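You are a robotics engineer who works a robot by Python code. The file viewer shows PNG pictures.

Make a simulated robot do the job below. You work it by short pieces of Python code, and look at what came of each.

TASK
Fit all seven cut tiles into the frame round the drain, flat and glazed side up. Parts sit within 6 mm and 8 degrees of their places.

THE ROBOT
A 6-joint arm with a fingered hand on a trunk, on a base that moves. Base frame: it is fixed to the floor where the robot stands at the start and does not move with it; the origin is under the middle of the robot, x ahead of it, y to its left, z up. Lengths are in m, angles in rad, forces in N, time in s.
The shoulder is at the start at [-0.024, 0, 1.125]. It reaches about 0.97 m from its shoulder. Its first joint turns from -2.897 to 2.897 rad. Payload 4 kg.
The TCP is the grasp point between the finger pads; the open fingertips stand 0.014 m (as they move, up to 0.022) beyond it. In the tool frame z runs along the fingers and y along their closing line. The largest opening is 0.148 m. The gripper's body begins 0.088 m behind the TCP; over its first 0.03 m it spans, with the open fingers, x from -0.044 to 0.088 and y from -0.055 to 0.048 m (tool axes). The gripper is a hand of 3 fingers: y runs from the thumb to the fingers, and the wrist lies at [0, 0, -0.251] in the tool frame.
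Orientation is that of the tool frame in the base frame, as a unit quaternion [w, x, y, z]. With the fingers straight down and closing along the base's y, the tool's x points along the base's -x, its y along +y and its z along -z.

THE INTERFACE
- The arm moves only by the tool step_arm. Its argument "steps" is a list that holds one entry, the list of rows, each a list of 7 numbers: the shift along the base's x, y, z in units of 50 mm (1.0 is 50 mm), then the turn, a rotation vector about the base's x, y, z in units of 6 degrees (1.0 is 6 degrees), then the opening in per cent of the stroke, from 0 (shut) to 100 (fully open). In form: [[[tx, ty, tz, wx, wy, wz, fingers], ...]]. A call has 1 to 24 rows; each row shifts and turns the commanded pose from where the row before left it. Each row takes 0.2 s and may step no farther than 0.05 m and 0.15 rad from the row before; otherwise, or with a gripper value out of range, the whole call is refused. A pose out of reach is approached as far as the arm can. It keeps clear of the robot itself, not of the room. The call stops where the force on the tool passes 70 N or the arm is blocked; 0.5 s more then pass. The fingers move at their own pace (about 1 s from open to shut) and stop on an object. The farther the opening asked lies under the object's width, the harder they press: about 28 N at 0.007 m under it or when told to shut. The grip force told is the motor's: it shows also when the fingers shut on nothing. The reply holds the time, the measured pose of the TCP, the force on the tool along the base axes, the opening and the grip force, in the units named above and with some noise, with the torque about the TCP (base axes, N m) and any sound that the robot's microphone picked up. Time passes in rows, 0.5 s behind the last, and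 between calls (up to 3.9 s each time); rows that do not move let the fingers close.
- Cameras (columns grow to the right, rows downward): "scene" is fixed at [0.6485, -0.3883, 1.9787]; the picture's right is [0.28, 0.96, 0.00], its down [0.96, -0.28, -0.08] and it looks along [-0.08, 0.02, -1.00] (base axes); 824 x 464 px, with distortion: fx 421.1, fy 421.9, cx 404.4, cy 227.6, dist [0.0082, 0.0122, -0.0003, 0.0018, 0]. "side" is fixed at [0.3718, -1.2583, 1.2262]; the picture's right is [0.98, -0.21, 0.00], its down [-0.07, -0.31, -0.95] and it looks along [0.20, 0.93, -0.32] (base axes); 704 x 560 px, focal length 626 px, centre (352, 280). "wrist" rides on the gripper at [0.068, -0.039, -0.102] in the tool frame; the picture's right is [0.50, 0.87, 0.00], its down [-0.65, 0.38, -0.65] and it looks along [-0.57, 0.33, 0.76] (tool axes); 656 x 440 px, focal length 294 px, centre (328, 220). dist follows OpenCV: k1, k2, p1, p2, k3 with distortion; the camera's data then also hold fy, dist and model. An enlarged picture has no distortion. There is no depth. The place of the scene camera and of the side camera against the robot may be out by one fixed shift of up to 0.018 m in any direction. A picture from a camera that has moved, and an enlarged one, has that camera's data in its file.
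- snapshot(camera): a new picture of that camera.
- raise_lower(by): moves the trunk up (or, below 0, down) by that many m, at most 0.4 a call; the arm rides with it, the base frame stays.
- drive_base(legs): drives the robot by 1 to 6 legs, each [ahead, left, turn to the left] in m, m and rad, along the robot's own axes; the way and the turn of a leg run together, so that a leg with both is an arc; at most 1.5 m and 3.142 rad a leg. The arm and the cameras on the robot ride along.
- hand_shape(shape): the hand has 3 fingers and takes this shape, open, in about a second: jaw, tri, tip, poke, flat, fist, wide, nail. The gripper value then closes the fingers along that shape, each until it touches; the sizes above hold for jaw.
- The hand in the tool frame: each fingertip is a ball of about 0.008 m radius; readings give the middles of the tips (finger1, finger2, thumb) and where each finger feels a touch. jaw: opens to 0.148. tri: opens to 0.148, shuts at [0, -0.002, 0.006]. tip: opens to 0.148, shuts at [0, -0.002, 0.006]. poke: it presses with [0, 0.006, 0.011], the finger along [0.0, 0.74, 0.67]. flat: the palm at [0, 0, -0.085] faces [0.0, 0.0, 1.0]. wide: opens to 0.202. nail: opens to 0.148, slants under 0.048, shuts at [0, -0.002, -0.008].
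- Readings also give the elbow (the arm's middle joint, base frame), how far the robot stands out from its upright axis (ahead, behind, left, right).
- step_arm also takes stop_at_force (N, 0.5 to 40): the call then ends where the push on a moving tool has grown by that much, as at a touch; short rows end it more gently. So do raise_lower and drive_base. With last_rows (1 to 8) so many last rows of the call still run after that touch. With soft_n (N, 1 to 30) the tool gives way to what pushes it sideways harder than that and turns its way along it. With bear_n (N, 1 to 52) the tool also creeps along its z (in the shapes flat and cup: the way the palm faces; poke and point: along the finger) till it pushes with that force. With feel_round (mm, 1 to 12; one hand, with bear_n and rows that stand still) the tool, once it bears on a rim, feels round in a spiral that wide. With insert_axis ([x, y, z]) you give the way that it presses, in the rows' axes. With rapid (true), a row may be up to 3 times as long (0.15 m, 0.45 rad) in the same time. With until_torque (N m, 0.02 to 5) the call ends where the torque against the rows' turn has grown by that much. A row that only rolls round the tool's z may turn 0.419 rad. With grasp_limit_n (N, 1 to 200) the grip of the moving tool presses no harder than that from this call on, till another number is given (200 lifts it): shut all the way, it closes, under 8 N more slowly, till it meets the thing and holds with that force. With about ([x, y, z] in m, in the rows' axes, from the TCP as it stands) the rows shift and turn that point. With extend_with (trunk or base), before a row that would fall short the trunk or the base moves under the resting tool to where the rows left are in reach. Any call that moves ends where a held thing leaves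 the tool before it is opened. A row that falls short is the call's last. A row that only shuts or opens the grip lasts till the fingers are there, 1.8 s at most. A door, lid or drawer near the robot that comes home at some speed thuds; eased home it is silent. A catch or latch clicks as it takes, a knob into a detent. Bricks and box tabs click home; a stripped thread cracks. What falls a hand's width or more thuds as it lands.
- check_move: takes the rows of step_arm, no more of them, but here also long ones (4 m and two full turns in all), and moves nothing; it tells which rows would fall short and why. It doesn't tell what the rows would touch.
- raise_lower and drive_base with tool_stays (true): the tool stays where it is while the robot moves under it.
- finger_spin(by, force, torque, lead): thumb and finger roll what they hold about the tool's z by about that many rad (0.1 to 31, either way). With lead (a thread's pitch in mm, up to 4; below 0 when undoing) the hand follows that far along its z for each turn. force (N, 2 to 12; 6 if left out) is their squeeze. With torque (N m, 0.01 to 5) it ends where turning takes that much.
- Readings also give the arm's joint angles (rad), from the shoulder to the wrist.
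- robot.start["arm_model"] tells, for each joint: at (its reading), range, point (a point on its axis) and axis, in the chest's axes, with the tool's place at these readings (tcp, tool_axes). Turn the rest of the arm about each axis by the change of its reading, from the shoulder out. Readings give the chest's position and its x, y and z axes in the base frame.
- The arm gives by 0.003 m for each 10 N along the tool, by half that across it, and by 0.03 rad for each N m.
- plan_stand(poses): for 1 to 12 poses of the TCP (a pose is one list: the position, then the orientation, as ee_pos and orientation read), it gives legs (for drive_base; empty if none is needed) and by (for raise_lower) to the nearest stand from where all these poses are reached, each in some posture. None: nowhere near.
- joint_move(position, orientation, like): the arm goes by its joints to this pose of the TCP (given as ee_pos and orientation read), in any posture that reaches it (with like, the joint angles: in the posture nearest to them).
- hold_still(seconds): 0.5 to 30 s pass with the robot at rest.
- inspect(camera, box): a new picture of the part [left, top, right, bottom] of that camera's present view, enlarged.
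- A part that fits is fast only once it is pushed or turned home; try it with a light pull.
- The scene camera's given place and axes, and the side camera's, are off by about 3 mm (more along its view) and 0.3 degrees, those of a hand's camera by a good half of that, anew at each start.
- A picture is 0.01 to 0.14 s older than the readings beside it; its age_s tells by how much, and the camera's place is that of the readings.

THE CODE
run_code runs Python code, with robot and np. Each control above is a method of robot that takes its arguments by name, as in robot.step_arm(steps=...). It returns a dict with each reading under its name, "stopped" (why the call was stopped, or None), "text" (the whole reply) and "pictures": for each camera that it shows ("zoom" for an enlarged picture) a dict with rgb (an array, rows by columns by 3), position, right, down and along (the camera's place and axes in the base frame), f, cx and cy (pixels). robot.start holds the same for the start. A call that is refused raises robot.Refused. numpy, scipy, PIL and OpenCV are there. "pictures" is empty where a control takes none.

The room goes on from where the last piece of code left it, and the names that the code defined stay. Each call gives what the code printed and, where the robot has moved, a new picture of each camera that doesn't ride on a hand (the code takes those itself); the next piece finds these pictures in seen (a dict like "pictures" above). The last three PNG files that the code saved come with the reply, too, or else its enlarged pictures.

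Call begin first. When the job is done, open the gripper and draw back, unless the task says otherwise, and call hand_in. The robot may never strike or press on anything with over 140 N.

Request:
begin()

```text
The code runs in /workdir/runs/start0.
t: 0.0
ee_pos: [0.1815, -0.381, 1.1465]
orientation: [0.001, 0.0, 1.0, 0.001]
ft_force: [0.0, 1.1, 0.2]
moment: [0.0, -0.03, 0.0]
gripper_width: 0.148
gripper_force: 0.1
shape: jaw
fingertips: [[0.0718, 0.0408, 0.0053], [-0.0704, 0.0414, 0.0057], [0.0007, -0.0819, 0.0059]]
joint angles: [1.154, 0.103, 0.0, 1.784, 0.131, 1.204, -2.768]
elbow: [0.0559, -0.0693, 1.4892]
trunk travel left (down, up): [-0.275, 0.042]
robot x, y, heading: [0.0006, 0.0008, -0.004]
stands out: [0.265, 0.278, 0.369, 0.472]
chest position: [-0.0536, -0.0008, 1.1297]
chest axes: [[0.9912, 0.0, -0.1322], [0.0, 1.0, 0.0], [0.1322, 0.0, 0.9912]]
at 0 s; pictures: scene, side
```

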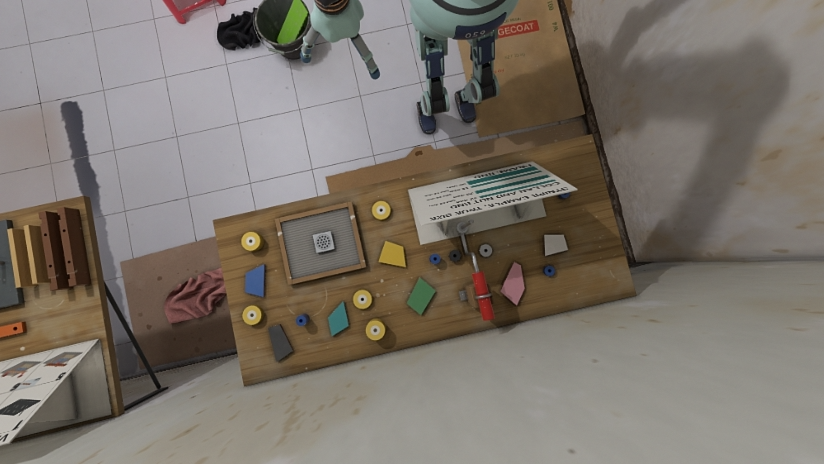

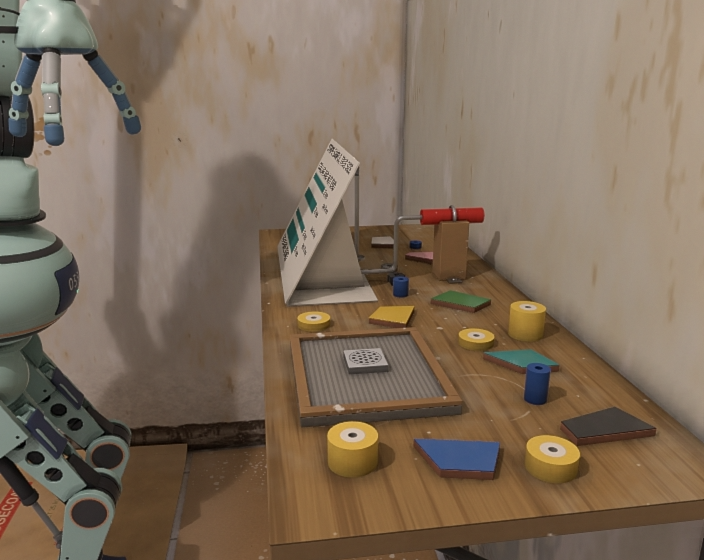

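```python
import pprint
from PIL import Image
print(robot.start.keys())
pprint.pprint(robot.start['arm_model'])
for k,v in robot.start['pictures'].items(): print(k,{a:b for a,b in v.items() if a!='rgb'})
r1=robot.inspect(camera='scene',box=[230,180,450,380]); 
print(r1.keys(), {a:b for a,b in r1['pictures']['zoom'].items() if a!='rgb'}, r1['pictures']['zoom']['rgb'].shape)
r2=robot.inspect(camera='scene',box=[400,150,620,350])
r3=robot.inspect(camera='side',box=[260,280,680,500])
```

```text
dict_keys(['stopped', 'text', 't', 'ee_pos', 'orientation', 'ft_force', 'moment', 'gripper_width', 'gripper_force', 'shape', 'fingertips', 'joint angles', 'elbow', 'trunk travel left (down, up)', 'robot x, y, heading', 'stands out', 'chest position', 'chest axes', 'pictures', 'arm_model'])
{'at': [1.15401, 0.1028, 0.0, 1.78303, 0.13055, 1.20445, -2.76879],
 'axis': [[0.0, 0.0, -1.0],
          [0.9144, 0.4048, 0.0],
          [0.0, 0.0, 0.0],
          [0.9144, 0.4048, 0.0],
          [0.3849, -0.8694, -0.3099],
          [0.923, 0.3645, 0.1237],
          [0.1329, 0.0, -0.9911]],
 'point': [[0.03, 0.0, -0.1675],
           [0.03, 0.0, 0.0],
           [0.0347, -0.0105, 0.1117],
           [0.0609, -0.0697, 0.3685],
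           [0.1082, -0.1766, 0.3704],
           [0.1986, -0.381, 0.2976],
           [0.2079, -0.381, 0.2282]],
 'range': [[-2.86234, 2.86234],
           [-1.46608, 2.05949],
           [0.0, 0.0],
           [0.03491, 2.56563],
           [-2.86234, 2.86234],
           [-2.00713, 2.00713],
           [-3.00197, 3.00197]],
 'slides': [False, False, False, False, False, False, False],
 'tcp': [0.232, -0.381, 0.0491],
 'tool_axes': [[-0.9911, -0.0003, -0.1329],
               [-0.0003, 1.0, 0.0],
               [0.1329, 0.0, -0.9911]]}
scene {'position': array([ 0.6485, -0.3883,  1.9787]), 'right': array([0.2823, 0.9593, 0.    ]), 'down': array([ 0.9559, -0.2812, -0.0849]), 'along': array([-0.0815,  0.024 , -0.9964]), 'f': 421.1, 'cx': 404.4, 'cy': 227.6, 'fy': 421.9, 'dist': array([ 0.0082,  0.0122, -0.0003,  0.0018,  0.    ]), 'model': 'radial', 'age_s': 0.084}
wrist {'position': array([ 0.1146, -0.4209,  1.2497]), 'right': array([-5.011e-01,  8.654e-01, -5.000e-04]), 'down': array([0.6543, 0.3793, 0.6542]), 'along': array([ 0.5663,  0.3276, -0.7563]), 'f': 294.2, 'cx': 328.0, 'cy': 220.0, 'age_s': 0.047}
side {'position': array([ 0.3718, -1.2583,  1.2262]), 'right': array([ 0.9784, -0.2069,  0.    ]), 'down': array([-0.0662, -0.3131, -0.9474]), 'along': array([ 0.196 ,  0.9269, -0.32  ]), 'f': 625.8, 'cx': 352.0, 'cy': 280.0, 'age_s': 0.062}
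dict_keys(['stopped', 'text', '2.30 times; it has an f, cx and cy of its own', 'pictures']) {'position': array([ 0.6485, -0.3883,  1.9787]), 'right': array([0.2823, 0.9593, 0.    ]), 'down': array([ 0.9559, -0.2812, -0.0849]), 'along': array([-0.0815,  0.024 , -0.9964]), 'f': 970.5, 'cx': 560.5, 'cy': 109.4, 'age_s': 0.084} (460, 824, 3)
at 0 s; pictures: 002_zoom.png, 003_zoom.png, 004_zoom.png
```

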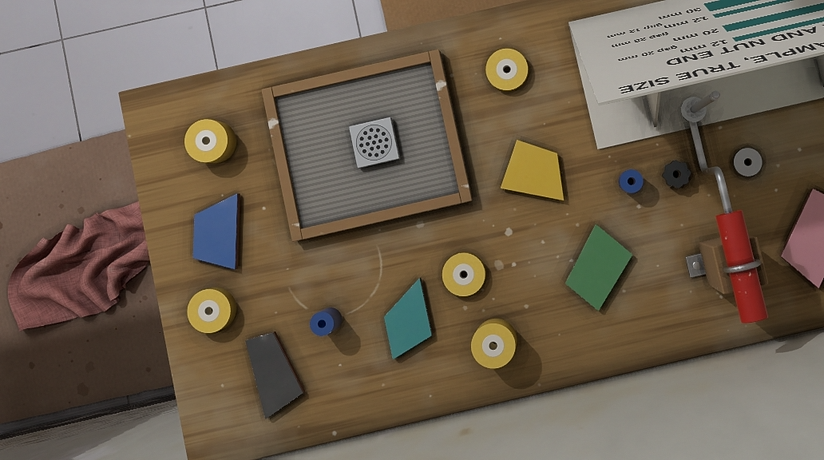

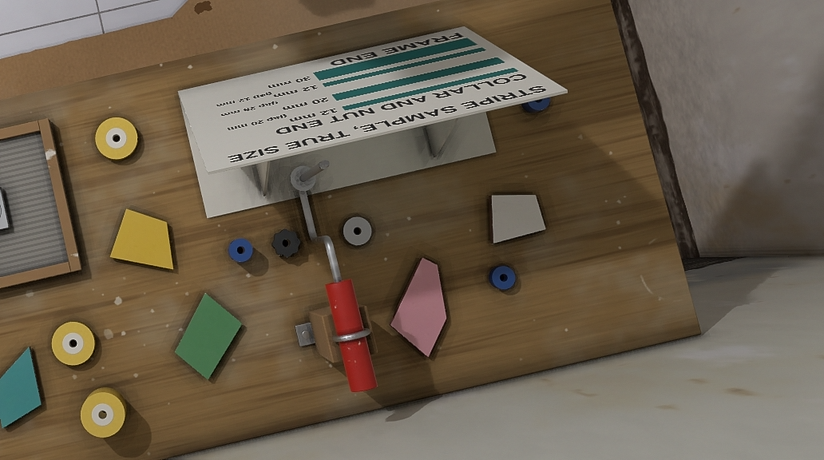

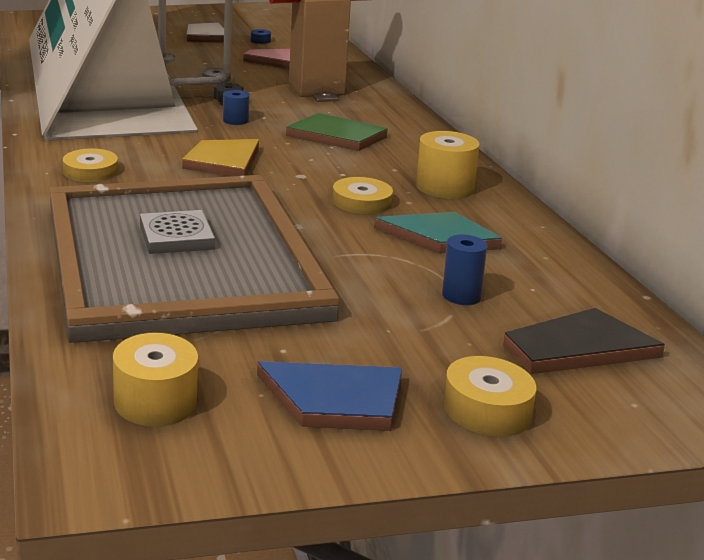

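```python
Z={}
def zoom(name,cam,box):
    r=robot.inspect(camera=cam,box=box); p=r['pictures']['zoom']; Z[name]=p
    print(name,p['rgb'].shape,p['f'],p['cx'],p['cy'])
    return p
zoom('frame','scene',[250,195,400,290])
zoom('frame_side','side',[280,310,480,440])
zoom('left','scene',[220,255,400,365])
```

```text
frame (460, 824, 3) 2042.2 797.1 157.8
frame_side (560, 704, 3) 2202.9 253.4 -54.4
left (460, 824, 3) 1764.7 807.6 -114.8
at 0 s; pictures: 005_zoom.png, 006_zoom.png, 007_zoom.png
```

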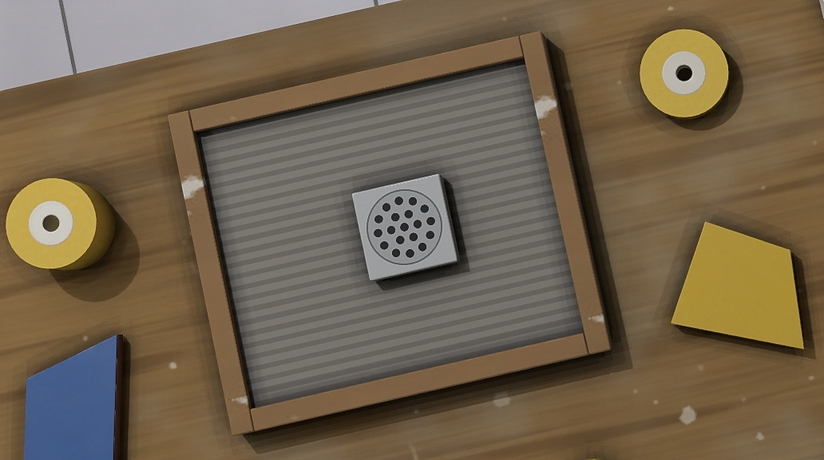

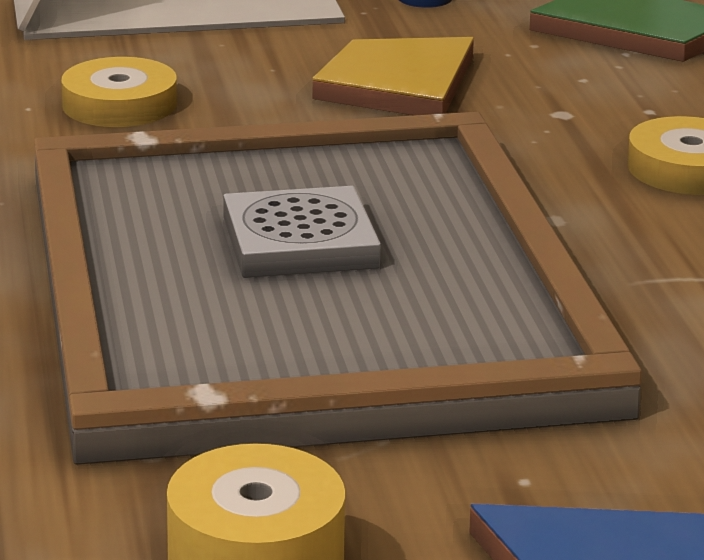

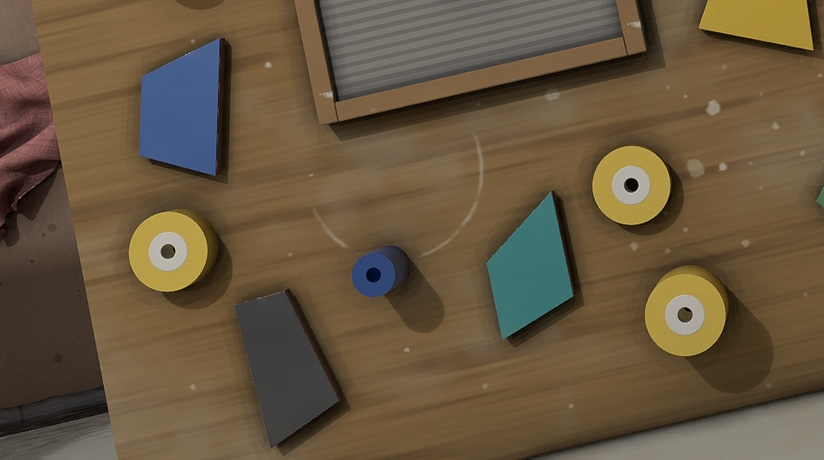

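```python
import cv2
def ray(p,uv):
    u,v=uv
    d=p['right']*(u-p['cx'])/p['f']+p['down']*(v-p['cy'])/p.get('fy',p['f'])+p['along']
    return np.array(p['position']),d/np.linalg.norm(d)
def onz(p,uv,z):
    o,d=ray(p,uv); return o+d*(z-o[2])/d[2]
def proj(p,X):
    d=np.array(X)-p['position']; zc=d@p['along']
    return np.array([p['cx']+p['f']*(d@p['right'])/zc, p['cy']+p.get('fy',p['f'])*(d@p['down'])/zc]).T
def tri(obs):
    A=np.zeros((3,3));b=np.zeros(3)
    for p,uv in obs:
        o,d=ray(p,uv); M=np.eye(3)-np.outer(d,d); A+=M;b+=M@o
    X=np.linalg.solve(A,b)
    return X,[np.linalg.norm(np.cross(X-ray(p,uv)[0],ray(p,uv)[1])) for p,uv in obs]
np.set_printoptions(precision=4,suppress=True,linewidth=160)
for a,b in [((168,115),(71,395)),((232,434),(639,368)),((610,349),(478,113)),((540,32),(36,139)),((352,193),(239,253)),((370,280),(380,245)),((458,261),(355,186)),((440,174),(224,194)),((705,222),(313,79)),((672,323),(443,97)),((804,348),(473,37)),((790,250),(353,40))]:
    print(tri([(Z['frame'],a),(Z['frame_side'],b)]))
```

```text
(array([ 0.4402, -0.6793,  0.8881]), [np.float64(0.0016367769968175096), np.float64(0.001636776996817627)])
(array([ 0.6147, -0.6916,  0.8838]), [np.float64(0.0009110444935307619), np.float64(0.0009110444935308674)])
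(array([ 0.6277, -0.4863,  0.8829]), [np.float64(0.001369837050475707), np.float64(0.0013698370504757083)])
(array([ 0.4527, -0.4759,  0.883 ]), [np.float64(0.0012953848504207415), np.float64(0.0012953848504207697)])
(array([ 0.5085, -0.5957,  0.8872]), [np.float64(0.0015846748030827942), np.float64(0.001584674803082861)])
(array([ 0.5567, -0.5989,  0.8869]), [np.float64(0.001007500077134095), np.float64(0.001007500077133894)])
(array([ 0.5602, -0.5511,  0.887 ]), [np.float64(0.0010318890693708708), np.float64(0.0010318890693708199)])
(array([ 0.5124, -0.5479,  0.8869]), [np.float64(0.00116504893724501), np.float64(0.0011650489372451237)])
(array([ 0.5763, -0.419 ,  0.875 ]), [np.float64(0.0013033436932147892), np.float64(0.001303343693214802)])
(array([ 0.6237, -0.4512,  0.8758]), [np.float64(0.0012104776292445414), np.float64(0.0012104776292442697)])
(array([ 0.6567, -0.3868,  0.8755]), [np.float64(0.0011567992704912343), np.float64(0.0011567992704914936)])
(array([ 0.6039, -0.3792,  0.8754]), [np.float64(0.001245749496414271), np.float64(0.0012457494964142211)])
at 0 s; pictures: none, as the robot has not moved
```

```python
cen={'blue':(256,280),'dark':(281,342),'teal':(338,319),'yellow':(392,254),'green':(421,296),'pink':(513,284),'white':(555,245)}
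for k,(u,v) in cen.items():
    zoom(k,'scene',[u-68,v-38,u+69,v+39])
zoom('frame6','scene',[240,198,404,290])
ims=[Z[k]['rgb'][80:380,262:562] for k in cen]
ims.append(np.zeros_like(ims[0]))
M=np.vstack([np.hstack(ims[:4]),np.hstack(ims[4:])])
Image.fromarray(M).save('m.png')
```

```text
blue (460, 824, 3) 2522.1 1297.7 -86.5
dark (460, 824, 3) 2522.1 1148.1 -456.6
teal (460, 824, 3) 2522.1 806.9 -319.4
yellow (460, 824, 3) 2516.6 483.5 69.4
green (460, 824, 3) 2519.3 310.3 -181.5
pink (460, 824, 3) 2519.3 -238.5 -109.6
white (460, 824, 3) 2522.1 -488.9 122.8
frame6 (460, 824, 3) 2108.1 824.8 148.0
at 0 s; pictures: m.png
```

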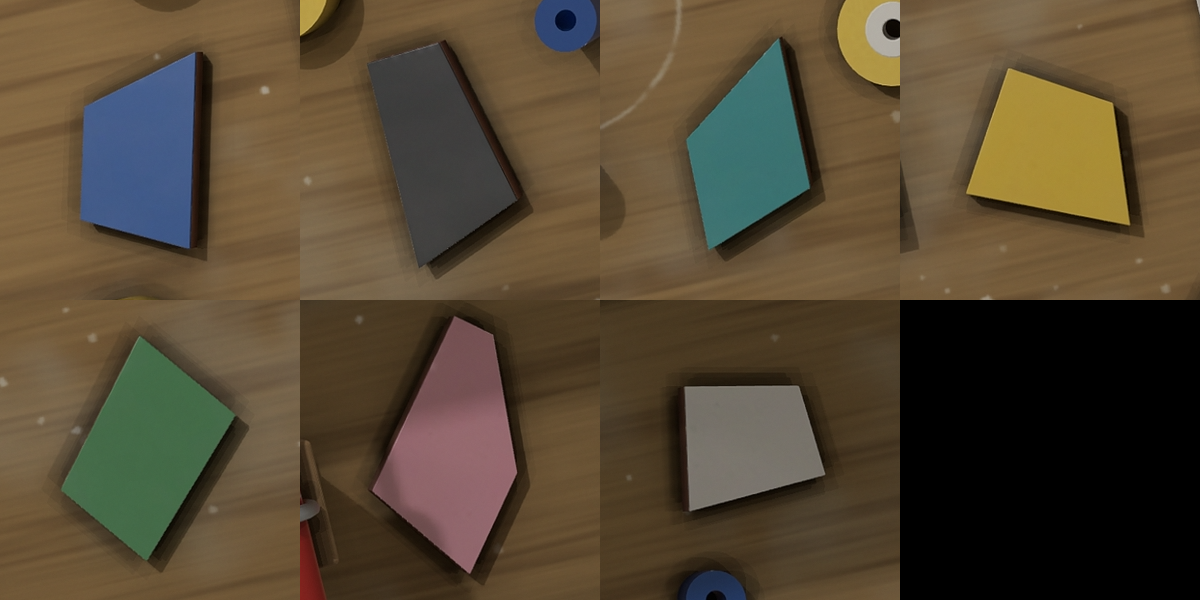

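```python
from scipy.ndimage import map_coordinates
raw={'blue':[(196,52),(190,248),(79,218),(85,105)],
'dark':[(367,64),(440,43),(516,199),(419,267)],
'teal':[(780,37),(810,188),(708,250),(686,140)],
'yellow':[(1008,68),(1113,103),(1130,225),(967,193)],
'green':[(139,336),(236,415),(147,560),(61,490)],
'pink':[(455,316),(493,335),(517,473),(470,574),(372,490)],
'white':[(685,387),(798,385),(825,475),(690,511)]}
def refine(img,P,w=4,frac=(0.12,0.88),ret=False):
    img=img.astype(float); P=np.array(P,float); n=len(P); lines=[]
    for i in range(n):
        a,b=P[i],P[(i+1)%n]; t=(b-a); L=np.linalg.norm(t); t/=L; nn=np.array([-t[1],t[0]])
        s=np.arange(-w,w+0.01,0.25); pts=[]
        for f in np.linspace(*frac,30):
            c=a+t*L*f
            prof=0
            for dd in (-1,0,1):
                q=c[None]+s[:,None]*nn+dd*t
                prof=prof+np.stack([map_coordinates(img[...,ch],[q[:,1],q[:,0]],order=1) for ch in range(3)],1)
            g=np.linalg.norm(prof[4:]-prof[:-4],axis=1); ss=s[2:-2]
            j=g.argmax(); m=(np.abs(ss-ss[j])<=1.0); 
            pts.append(c+nn*(g[m]**2@ss[m])/(g[m]**2).sum())
        pts=np.array(pts,np.float32)
        vx,vy,x0,y0=cv2.fitLine(pts,cv2.DIST_HUBER,0.5,0.01,0.01).ravel()
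        lines.append((np.array([x0,y0],float),np.array([vx,vy],float)))
    out=[]
    for i in range(n):
        (p1,d1),(p2,d2)=lines[i-1],lines[i]
        s=np.linalg.solve(np.array([d1,-d2]).T,p2-p1); out.append(p1+d1*s[0])
    return np.array(out)
def area(P): 
    P=np.array(P); return 0.5*np.sum(P[:,0]*np.roll(P[:,1],-1)-P[:,1]*np.roll(P[:,0],-1))
def centroid(P):
    P=np.array(P)[:,:2];Q=np.roll(P,-1,0);c=P[:,0]*Q[:,1]-Q[:,0]*P[:,1]
    return ((P+Q)*c[:,None]).sum(0)/(3*c.sum())
def desc(P):
    P=np.array(P)[:,:2];n=len(P);E=np.roll(P,-1,0)-P;L=np.linalg.norm(E,axis=1)
    ang=[np.degrees(np.arccos(-(E[i-1]@E[i])/L[i-1]/L[i])) for i in range(n)]
    return ' '.join(f'<{ang[i]:.1f}> {L[i]*1000:.1f}' for i in range(n))
T={}
for i,k in enumerate(cen):
    P=np.array(raw[k],float)-[300*(i%4),300*(i//4)]+[262,80]
    P=refine(Z[k]['rgb'],P,3)
    W=np.array([onz(Z[k],q,0.8755)[:2] for q in P])
    if area(W)<0: W=W[::-1]
    T[k]=W; print(k,desc(W),'area',round(area(W)*1e6),centroid(W))
print(sum(area(W) for W in T.values())*1e6)
p=Z['frame']
fi=refine(p['rgb'],[(193,131),(523,57),(583,333),(251,408)],3)
FI=np.array([onz(p,q,0.883)[:2] for q in fi])[::-1]; print(fi,FI,desc(FI),area(FI)*1e6)
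dr=refine(p['rgb'],[(352,193),(440,174),(458,261),(370,280)],3)
DR=np.array([onz(p,q,0.887)[:2] for q in dr])[::-1]; print(dr,DR,desc(DR),area(DR)*1e6)
Image.fromarray(Z['frame6']['rgb']).resize((1648,920),Image.BICUBIC).save('f.png')
```

```text
blue <116.6> 48.8 <104.7> 49.3 <75.3> 85.1 <63.4> 53.3 area 3194 [ 0.5833 -0.7737]
dark <71.1> 50.2 <96.8> 75.4 <101.6> 31.7 <90.4> 89.7 area 3301 [ 0.7511 -0.7539]
teal <125.3> 48.1 <71.1> 50.7 <108.8> 65.6 <54.8> 58.7 area 2725 [ 0.7385 -0.5931]
yellow <82.4> 73.3 <71.1> 54.0 <116.6> 48.5 <89.9> 58.0 area 3278 [ 0.6177 -0.411 ]
green <101.9> 48.3 <82.5> 73.8 <97.5> 54.1 <78.1> 74.8 area 3747 [ 0.7412 -0.3714]
pink <104.2> 55.0 <75.7> 48.5 <145.1> 60.4 <124.8> 18.6 <90.1> 84.5 area 4004 [ 0.7796 -0.1305]
white <75.9> 62.0 <90.0> 40.5 <104.5> 50.2 <89.6> 54.8 area 2630 [0.7106 0.0027]
22878.54729817588
[[192.1684 130.9907]
 [523.5013  55.6844]
 [583.9013 332.153 ]
 [248.9793 408.8528]] [[ 0.6052 -0.68  ]
 [ 0.6164 -0.4976]
 [ 0.4639 -0.4882]
 [ 0.4529 -0.6706]] <90.0> 182.7 <90.0> 152.8 <89.9> 182.8 <90.1> 152.6 27905.596167602103
[[351.1398 192.9867]
 [438.1205 173.2454]
 [456.7989 260.1826]
 [369.4598 280.4353]] [[ 0.5578 -0.5995]
 [ 0.5605 -0.5519]
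 [ 0.5128 -0.549 ]
 [ 0.5099 -0.5965]] <89.7> 47.7 <90.2> 47.8 <90.0> 47.6 <90.0> 48.0 2282.494433967441
at 0 s; pictures: f.png
```

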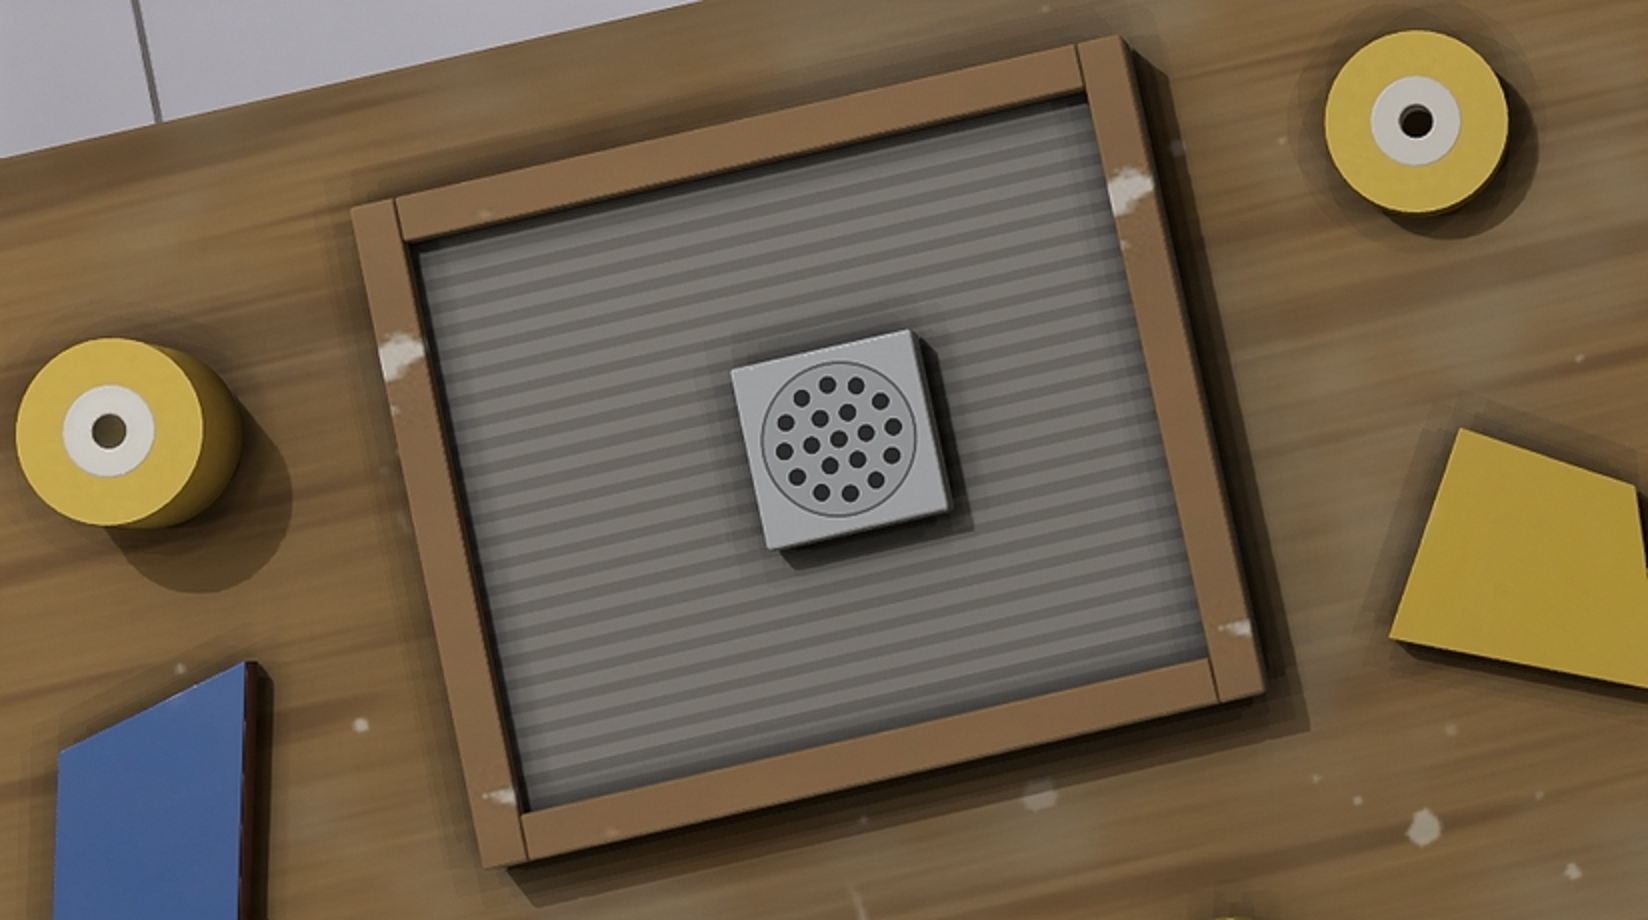

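```python
from scipy.optimize import least_squares, minimize
def R2(a): return np.array([[np.cos(a),-np.sin(a)],[np.sin(a),np.cos(a)]])
# frame coordinates: origin centre, axis a (short, ~base x), b (long, ~base y)
FC=FI.mean(0); eb=(FI[1]-FI[0])+(FI[2]-FI[3]); ea=(FI[0]-FI[3])+(FI[1]-FI[2])
FA=(np.arctan2(ea[1],ea[0])+np.arctan2(eb[1],eb[0])-np.pi/2)/2
toF=lambda P:(np.array(P)-FC)@R2(FA)
HA,HB=0.15270/2,0.18275/2
DRf=toF(DR); print(FC,np.degrees(FA),DRf)
C=np.array([[HA,-HB],[HA,HB],[-HA,HB],[-HA,-HB]])
def sep(P,Q):
    best=-1
    for A,B in((P,Q),(Q,P)):
        E=np.roll(A,-1,0)-A;N=np.stack([E[:,1],-E[:,0]],1);N/=np.linalg.norm(N,axis=1)[:,None]
        best=max(best,max(((B-A[i])@N[i]).min() for i in range(len(A))))
    return best
# (tile, index of edge along frame, side idx rel.)
chain=[[('pink',4),('white',0)],[('white',1),('blue',2),('yellow',2)],[('yellow',3),('green',2),('dark',2)],[('dark',3),('teal',2),('pink',3)]]
COL={'blue':(50,90,200),'dark':(70,70,70),'teal':(40,160,160),'yellow':(230,190,40),'green':(60,150,70),'pink':(230,140,170),'white':(220,220,220)}
L0={k:T[k]-centroid(T[k]) for k in T}
def layout(s0):
    out={}
    for j,ch in enumerate(chain):
        a,b=C[(s0+j)%4],C[(s0+j+1)%4];Ls=np.linalg.norm(b-a);t=(b-a)/Ls;n=np.array([-t[1],t[0]])
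        ls=[np.linalg.norm(L0[k][(e+1)%len(L0[k])]-L0[k][e]) for k,e in ch]; g=(Ls-sum(ls))/(len(ch)+1); s=g
        for (k,e),l in zip(ch,ls):
            P=L0[k];d=P[(e+1)%len(P)]-P[e];th=np.arctan2(t[1],t[0])-np.arctan2(d[1],d[0])
            c=a+t*s+n*0.002-R2(th)@P[e]; s+=l+g
            out.setdefault(k,np.array([c[0],c[1],th]))
    return out
def poly(k,q): return L0[k]@R2(q[2]).T+q[:2]
def draw(lay):
    im=np.full((640,760,3),120,np.uint8);f=lambda P:np.round(np.stack([P[:,1]*4000+380,P[:,0]*4000+320],1)).astype(np.int32)
    cv2.polylines(im,[f(C)],True,(150,80,20),2)
    for k,q in lay.items(): cv2.fillPoly(im,[f(poly(k,q))],COL[k])
    cv2.polylines(im,[f(DRf)],True,(255,0,0),2);return im
la,lb=layout(1),layout(3)
Image.fromarray(np.hstack([draw(la),draw(lb)])).save('lay.png')
```

```text
[ 0.5346 -0.5841] -3.5093396044603193 [[ 0.0241 -0.0139]
 [ 0.0239  0.0338]
 [-0.0239  0.0337]
 [-0.0239 -0.0139]]
at 0 s; pictures: lay.png
```

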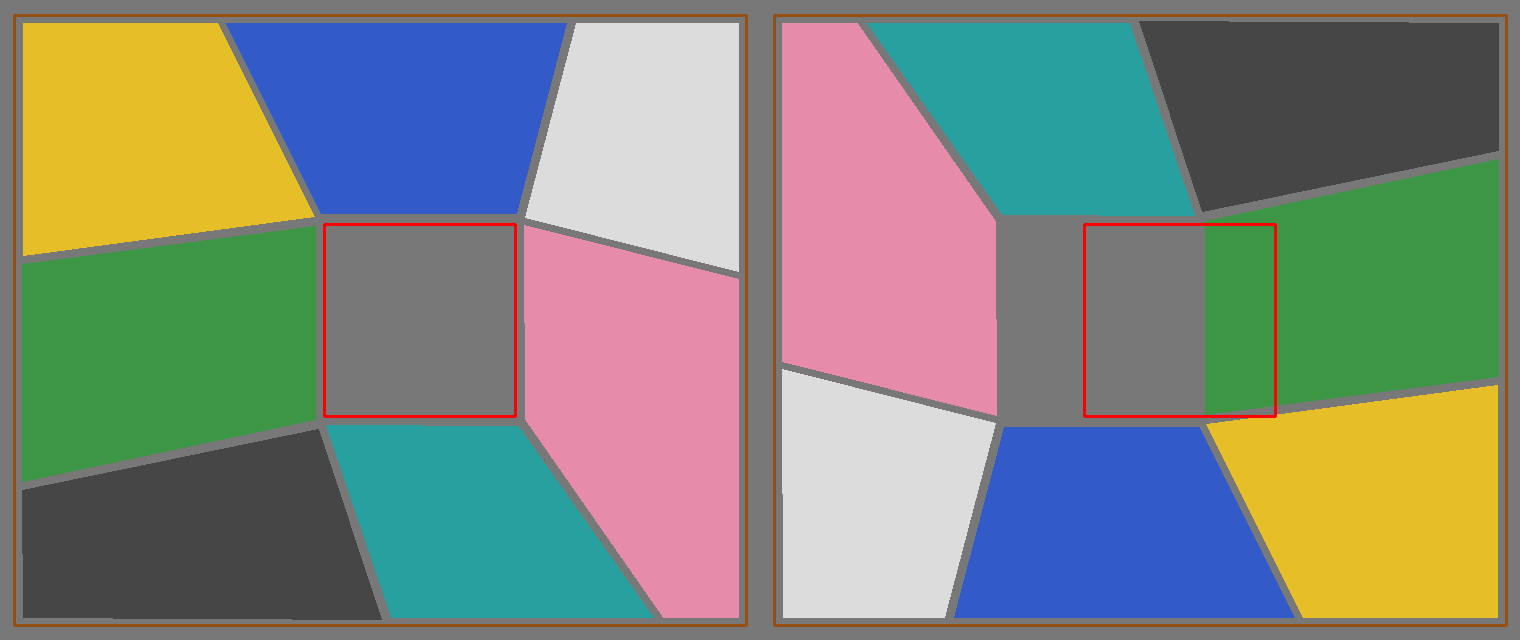

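```python
LAY=la
def still(g,n=2,**k): return robot.step_arm(steps=[[[0,0,0,0,0,0,g]]*n],**k)
for sh in ['jaw','tip','nail']:
    r=robot.hand_shape(shape=sh)
    for g in [70,50,35,20]:
        r=still(g,3); print(sh,g,r['gripper_width'],np.array(r['fingertips']).ravel(), list(r['pictures']))
print(r['text'])
r=still(45,3)
w=robot.snapshot(camera='wrist'); Image.fromarray(w['pictures']['wrist']['rgb']).save('w.png')
robot.inspect(camera='side',box=[0,0,200,160])
```

```text
jaw 70 0.1018 [ 0.0523  0.0299  0.0058 -0.0525  0.03    0.0058  0.0001 -0.0596  0.0053] []
jaw 50 0.0722 [ 0.038   0.0216  0.0057 -0.0385  0.022   0.0065 -0.0003 -0.0453  0.0057] []
jaw 35 0.0508 [ 0.0292  0.0155  0.0057 -0.0287  0.0162  0.0066 -0.0004 -0.0334  0.0061] []
jaw 20 0.0296 [ 0.0202  0.0103  0.0061 -0.0204  0.0106  0.0062  0.0001 -0.0216  0.0062] []
tip 70 0.102 [ 0.0521  0.0295  0.0057 -0.0526  0.0308  0.0059 -0.0001 -0.0588  0.0058] []
tip 50 0.073 [ 0.0395  0.022   0.0062 -0.0385  0.0221  0.0058 -0.0002 -0.0453  0.0061] []
tip 35 0.0514 [ 0.0288  0.0172  0.0063 -0.0286  0.0173  0.0056  0.0002 -0.0344  0.0053] []
tip 20 0.0287 [ 0.0191  0.0109  0.0062 -0.0191  0.011   0.0058 -0.0001 -0.0225  0.0057] []
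nail 70 0.1016 [ 0.0523  0.0302  0.0056 -0.052   0.0298  0.0062 -0.0001 -0.0602  0.0056] []
nail 50 0.0726 [ 0.0385  0.0224  0.0061 -0.0383  0.0223  0.0062  0.0003 -0.0452  0.0058] []
nail 35 0.0508 [ 0.0284  0.0169 -0.0057 -0.0294  0.0168 -0.0054  0.0001 -0.0338 -0.0059] []
nail 20 0.0284 [ 0.02    0.0101 -0.0087 -0.0196  0.0112 -0.0078 -0.0004 -0.0222 -0.0081] []
t: 22.1
ee_pos: [0.1814, -0.3809, 1.1465]
orientation: [0.001, 0.0, 1.0, 0.001]
ft_force: [-0.3, 0.1, 0.3]
mean force: [-0.12, -0.19, 0.08]
moment: [0.03, 0.01, 0.02]
gripper_width: 0.0284
gripper_force: 0.2
shape: nail
fingertips: [[0.02, 0.0101, -0.0087], [-0.0196, 0.0112, -0.0078], [-0.0004, -0.0222, -0.0081]]
joint angles: [1.154, 0.103, 0.0, 1.784, 0.131, 1.204, -2.768]
elbow: [0.0559, -0.0693, 1.4892]
joints allow a turn about the tool's z of: [5.76, -0.175]
trunk travel left (down, up): [-0.275, 0.042]
robot x, y, heading: [0.0006, 0.0008, -0.004]
stands out: [0.26, 0.278, 0.369, 0.454]
chest position: [-0.0536, -0.0008, 1.1297]
chest axes: [[0.9912, 0.0, -0.1322], [0.0, 1.0, 0.0], [0.1322, 0.0, 0.9912]]
at 24 s; pictures: scene, side, w.png
```

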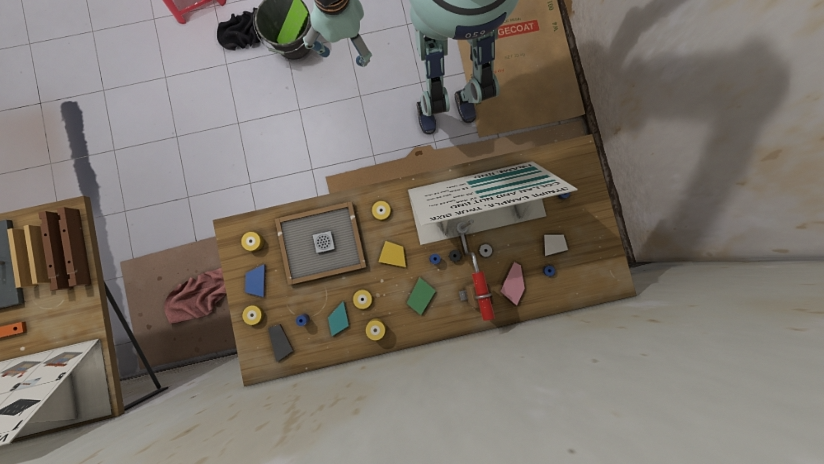

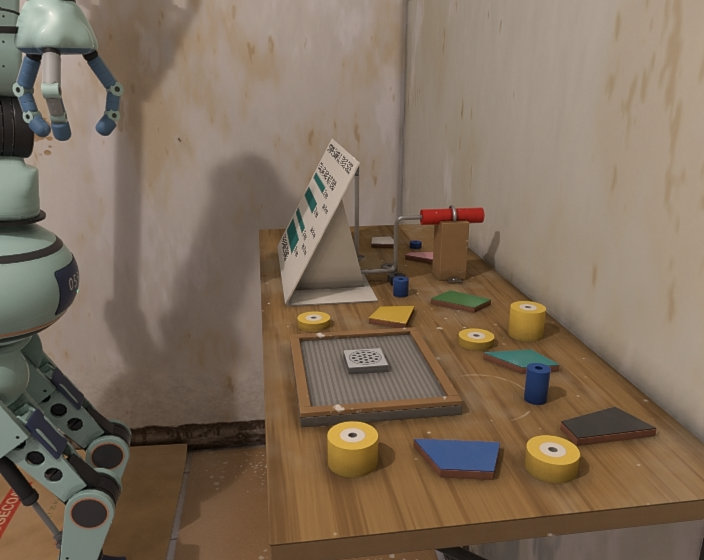

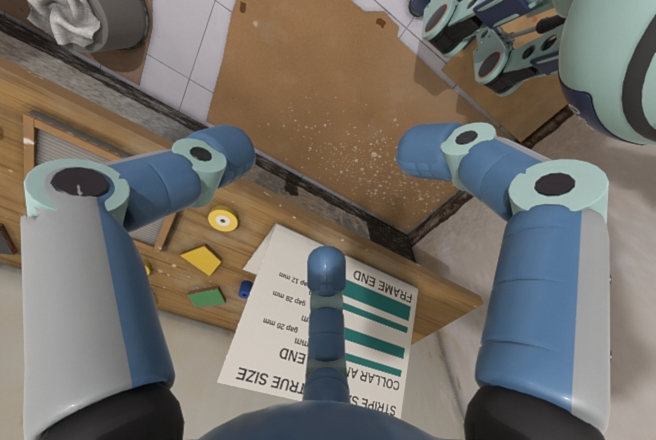

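```python
r=robot.hand_shape(shape='jaw')
r=still(35,3)
w=robot.snapshot(camera='wrist'); Image.fromarray(w['pictures']['wrist']['rgb']).save('w.png')
p=zoom('h','side',[0,30,150,150]); Image.fromarray(p['rgb']).save('h.png')
p=zoom('far','side',[340,195,500,320]); Image.fromarray(p['rgb']).save('far.png')
from scipy.spatial.transform import Rotation as Rot
def Rdown(yaw): return Rot.from_euler('z',yaw).as_matrix()@np.diag([-1.,1,-1])
def q_of(R): x,y,z,w=Rot.from_matrix(R).as_quat(); return [float(w),float(x),float(y),float(z)]
def R_of(q): return Rot.from_quat([q[1],q[2],q[3],q[0]]).as_matrix()
for k in T:
    c=centroid(T[k]); 
    print(k,c,'turn',np.degrees((LAY[k][2]+FA+np.pi)%(2*np.pi)-np.pi).round(1), robot.plan_stand(poses=[[c[0],c[1],0.88]+q_of(Rdown(0)),[c[0],c[1],1.0]+q_of(Rdown(0)),[0.535,-0.584,0.89]+q_of(Rdown(0))])['text'])
```

```text
h (560, 704, 3) 2920.5 1642.7 1166.7
far (560, 704, 3) 2753.7 52.8 379.0
blue [ 0.5833 -0.7737] turn 103.0 legs: [[0.075, -0.6, 0.0]]
by: 0.0
dark [ 0.7511 -0.7539] turn 86.5 legs: [[0.225, -0.75, 0.0]]
by: 0.0
teal [ 0.7385 -0.5931] turn -89.8 legs: [[0.225, -0.75, 0.0]]
by: 0.0
yellow [ 0.6177 -0.411 ] turn 31.5 legs: [[0.075, -0.3, 0.0]]
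by: 0.0
green [ 0.7412 -0.3714] turn 142.2 legs: [[0.15, -0.6, 0.0], [0.0, 0.0, 0.262]]
by: 0.0
pink [ 0.7796 -0.1305] turn -140.7 legs: None
by: None
white [0.7106 0.0027] turn 88.0 legs: [[0.075, -0.15, 0.0], [0.0, 0.0, -0.262]]
by: 0.0
at 27 s; pictures: scene, side, w.png, h.png, far.png
```

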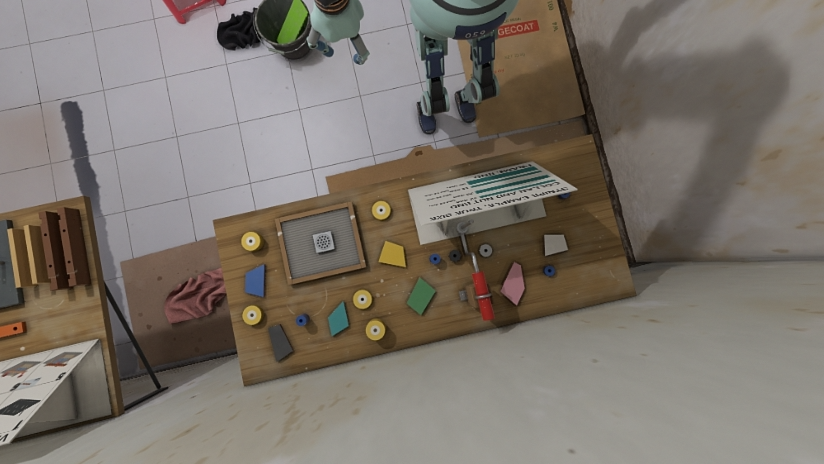

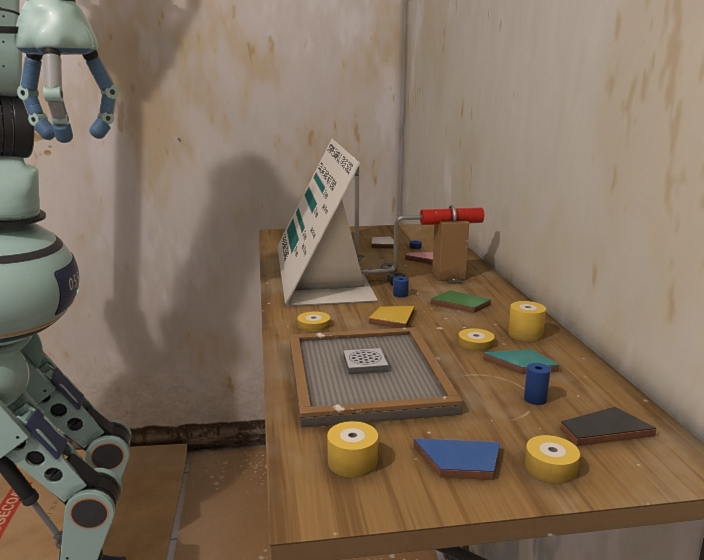

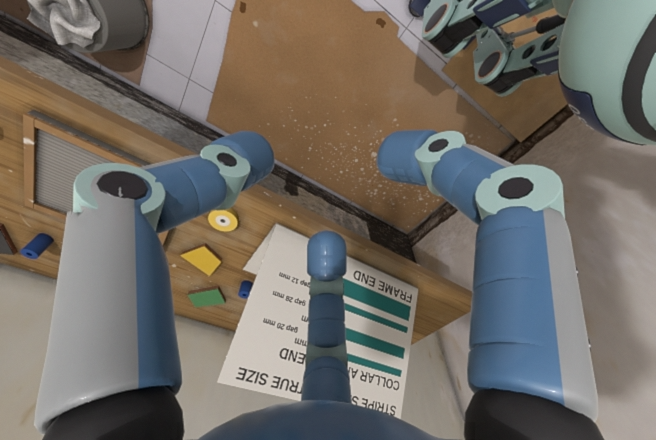

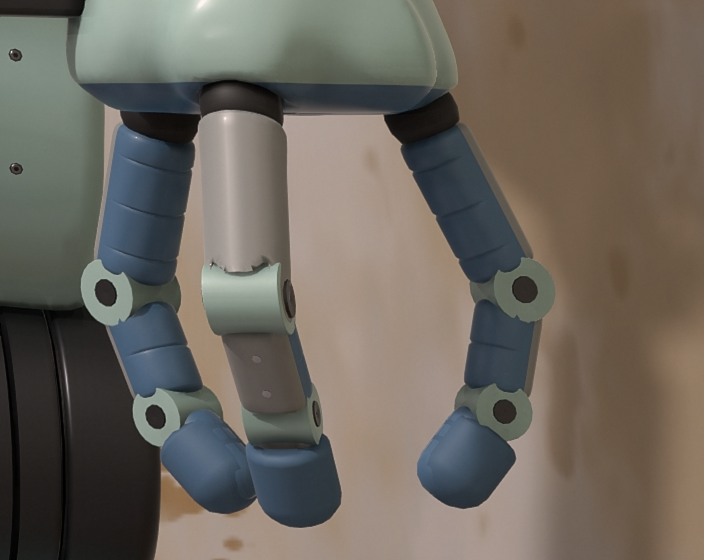

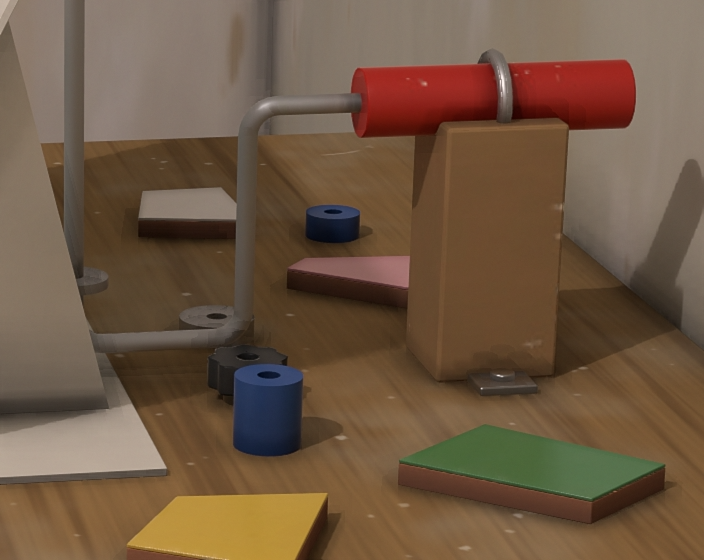

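```python
S=robot.start['pictures']['scene']; SD=robot.start['pictures']['side']
for n,uv,z in [('tableFL',(214,220),.865),('tableFR',(592,135),.865),('tableBL',(244,386),.865),('tableBR',(636,295),.865),('bucket rim',(282,24),.3),('bucket rim r',(311,24),.3),('bucket rim f',(284,54),.3),('bucket base',(290,58),0),('cloth',(237,32),0),('foot1',(428,134),0.0),('foot2',(467,123),0),('cardb',(327,176),0),('cardb',(560,125),0),('wall-floor',(570,20),0),('wall-floor',(635,262),0),('wall-floor',(20,437),0),('wall-floor',(235,385),0)]:
    print(n,onz(S,uv,z))
print('sign top near',tri([(S,(421,224)),(SD,(359,160))]),'far',tri([(S,(578,190)),(SD,(333,139))]))
print('sign bottom',onz(S,(408,188),.865),onz(S,(535,162),.865))
print('handle',tri([(S,(488,320)),(SD,(483,215))]),tri([(S,(478,272)),(SD,(422,216))]))
for n,a,b in [('y1',(251,241),(352,434)),('y2',(251,315),(553,449)),('b',(301,320),(538,368)),('y3',(362,299),(476,335)),('y4',(375,330),(527,306)),('y5',(381,210),(314,317)),('b2',(434,259),(401,279)),('b3',(549,271),(415,242))]:
    print(n,tri([(S,a),(SD,b)])[0])
cur=np.array(r['ee_pos'])
for tgt in [(0.535,-0.584,0.9),(0.5,-0.3,0.88),(0.6,0,0.88),(0.7,0,0.88),(0.78,-0.13,0.88),(0.78,-0.13,1.05)]:
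    d=(np.array(tgt)-cur)/0.05
    print(tgt,robot.check_move(steps=[[list(d)+[0,0,0,35]]])['text'])
zoom('floor','scene',[150,0,620,200])
```

```text
tableFL [ 0.3951 -0.8413  0.865 ]
tableFR [0.4599 0.1961 0.865 ]
tableBL [ 0.8325 -0.8724  0.865 ]
tableBR [0.8982 0.1704 0.865 ]
bucket rim [-0.4494 -0.5976  0.3   ]
bucket rim r [-0.4152 -0.4815  0.3   ]
bucket rim f [-0.3215 -0.6233  0.3   ]
bucket base [-0.4669 -0.6424  0.    ]
cloth [-0.6683 -0.8576  0.    ]
foot1 [ 0.0863 -0.1046  0.    ]
foot2 [ 0.0875  0.0911 -0.    ]
cardb [ 0.1462 -0.625   0.    ]
cardb [0.2234 0.5179 0.    ]
wall-floor [-0.2653  0.7302  0.    ]
wall-floor [0.9464 0.6498 0.    ]
wall-floor [ 0.9062 -2.2769  0.    ]
wall-floor [ 0.9594 -1.2868  0.    ]
sign top near (array([ 0.5787, -0.3313,  1.0959]), [np.float64(0.00015087936240949914), np.float64(0.0001508793624093737)]) far (array([0.6022, 0.0109, 1.0913]), [np.float64(0.0012099555611116701), np.float64(0.0012099555611116818)])
sign bottom [ 0.4583 -0.3223  0.865 ] [0.487  0.0254 0.865 ]
handle (array([ 0.828 , -0.2372,  0.9792]), [np.float64(0.0016592117898992789), np.float64(0.001659211789899293)]) (array([ 0.7161, -0.2272,  0.9804]), [np.float64(0.00033140468764312364), np.float64(0.00033140468764307403)])
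y1 [ 0.4804 -0.7506  0.8955]
y2 [ 0.6627 -0.8012  0.8868]
b [ 0.7101 -0.677   0.9054]
y3 [ 0.7039 -0.5187  0.8786]
y4 [ 0.7846 -0.5045  0.9097]
y5 [ 0.4955 -0.4076  0.8786]
b2 [ 0.657  -0.3116  0.8951]
b3 [ 0.7704 -0.0322  0.8781]
(0.535, -0.584, 0.9) would fall short: row 1 (row 1: the arm is stretched; short by 0.109 m and 0.0 rad; no clear posture reaches the last pose from here; it does with the base 0.141 m ahead and -0.141 to the left; with extend_with the robot looks for a place from which the rows are in reach)
fingertips at the last pose, as now bent (base frame): [[0.507, -0.567, 0.895], [0.565, -0.567, 0.895], [0.536, -0.618, 0.895]]
(0.5, -0.3, 0.88) every row is in reach
fingertips at the last pose, as now bent (base frame): [[0.472, -0.283, 0.875], [0.53, -0.283, 0.875], [0.501, -0.334, 0.875]]
(0.6, 0, 0.88) every row is in reach
fingertips at the last pose, as now bent (base frame): [[0.572, 0.017, 0.875], [0.63, 0.017, 0.875], [0.601, -0.034, 0.875]]
(0.7, 0, 0.88) every row is in reach
fingertips at the last pose, as now bent (base frame): [[0.672, 0.017, 0.875], [0.73, 0.017, 0.875], [0.701, -0.034, 0.875]]
(0.78, -0.13, 0.88) would fall short: row 1 (row 1: the arm is stretched; short by 0.121 m and 0.0 rad; no clear posture reaches the last pose from here; it does with the base 0.2 m ahead and 0.0 to the left; with extend_with the robot looks for a place from which the rows are in reach)
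fingertips at the last pose, as now bent (base frame): [[0.752, -0.113, 0.875], [0.81, -0.113, 0.875], [0.781, -0.164, 0.875]]
(0.78, -0.13, 1.05) would fall short: row 1 (row 1: the arm is stretched; short by 0.144 m and 0.0 rad; no clear posture reaches the last pose from here; it does with the base 0.2 m ahead and 0.0 to the left; with extend_with the robot looks for a place from which the rows are in reach)
fingertips at the last pose, as now bent (base frame): [[0.752, -0.113, 1.045], [0.81, -0.113, 1.045], [0.781, -0.164, 1.045]]
floor (460, 824, 3) 740.8 446.8 417.3
at 27 s; pictures: scene, side, 054_zoom.png
```

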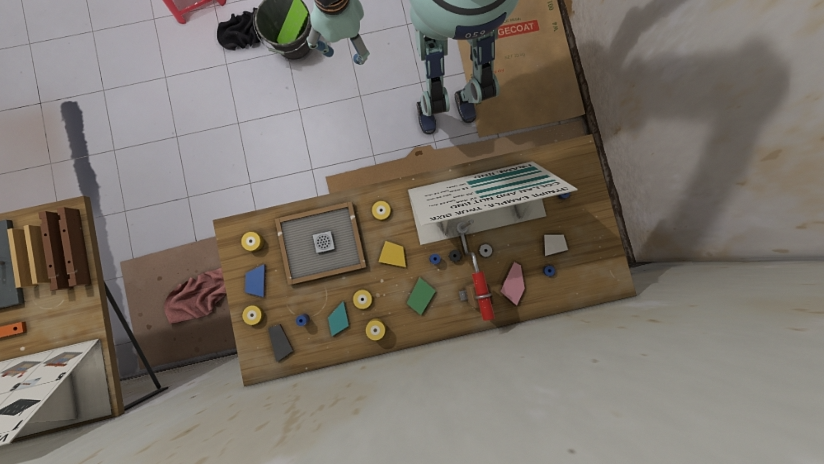

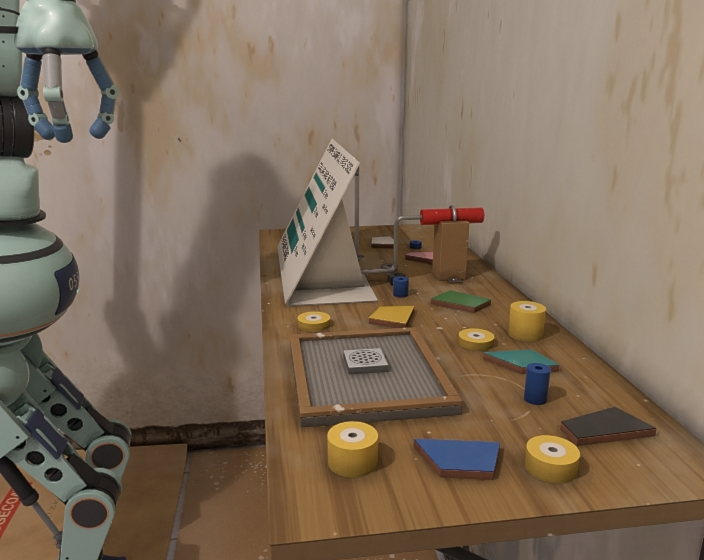

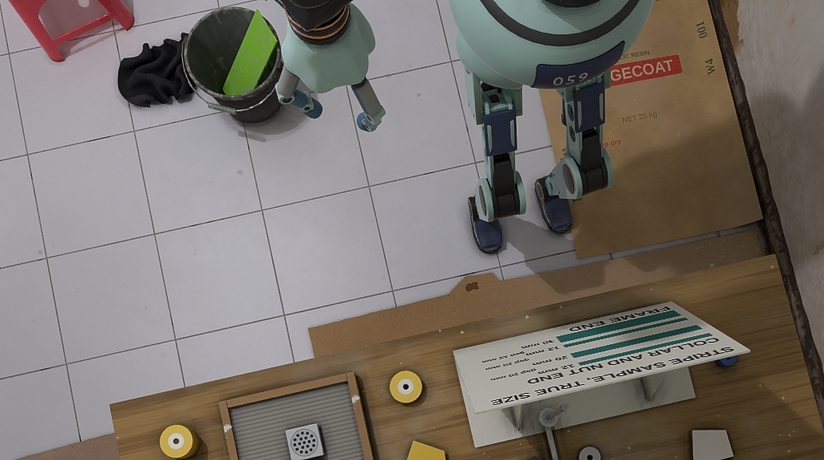

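```python
r=robot.drive_base(legs=[[0.14,-0.58,0.0]])
print(r['text'])
ST={'r':r,'g':35}
def upd(r): ST['r']=r; return r
def pose(r=None):
    r=r or ST['r']; return np.array(r['ee_pos']),R_of(r['orientation'])
def yaw_of(R): return np.arctan2(-R[1,0],-R[0,0])
def wrap(a): return (a+np.pi)%(2*np.pi)-np.pi
p=zoom('a','side',[0,0,704,560])
```

```text
t: 33.2
ee_pos: [0.32, -0.9644, 1.1483]
orientation: [0.001, 0.0, 1.0, 0.001]
ft_force: [-0.2, 0.0, -0.5]
moment: [0.0, 0.01, -0.02]
gripper_width: 0.0512
gripper_force: 0.0
shape: jaw
fingertips: [[0.0291, 0.0171, 0.0054], [-0.0291, 0.0171, 0.0068], [-0.0005, -0.0337, 0.0061]]
joint angles: [1.154, 0.103, 0.0, 1.784, 0.131, 1.204, -2.768]
elbow: [0.1919, -0.6554, 1.4883]
trunk travel left (down, up): [-0.275, 0.042]
robot x, y, heading: [0.1371, -0.583, 0.001]
stands out: [0.26, 0.278, 0.369, 0.453]
chest position: [0.0833, -0.5862, 1.1298]
chest axes: [[0.9912, 0.0, -0.1324], [0.0, 1.0, -0.0001], [0.1324, 0.0001, 0.9912]]
a (560, 704, 3) 625.8 352.0 280.0
at 33 s; pictures: scene, side, 057_zoom.png
```

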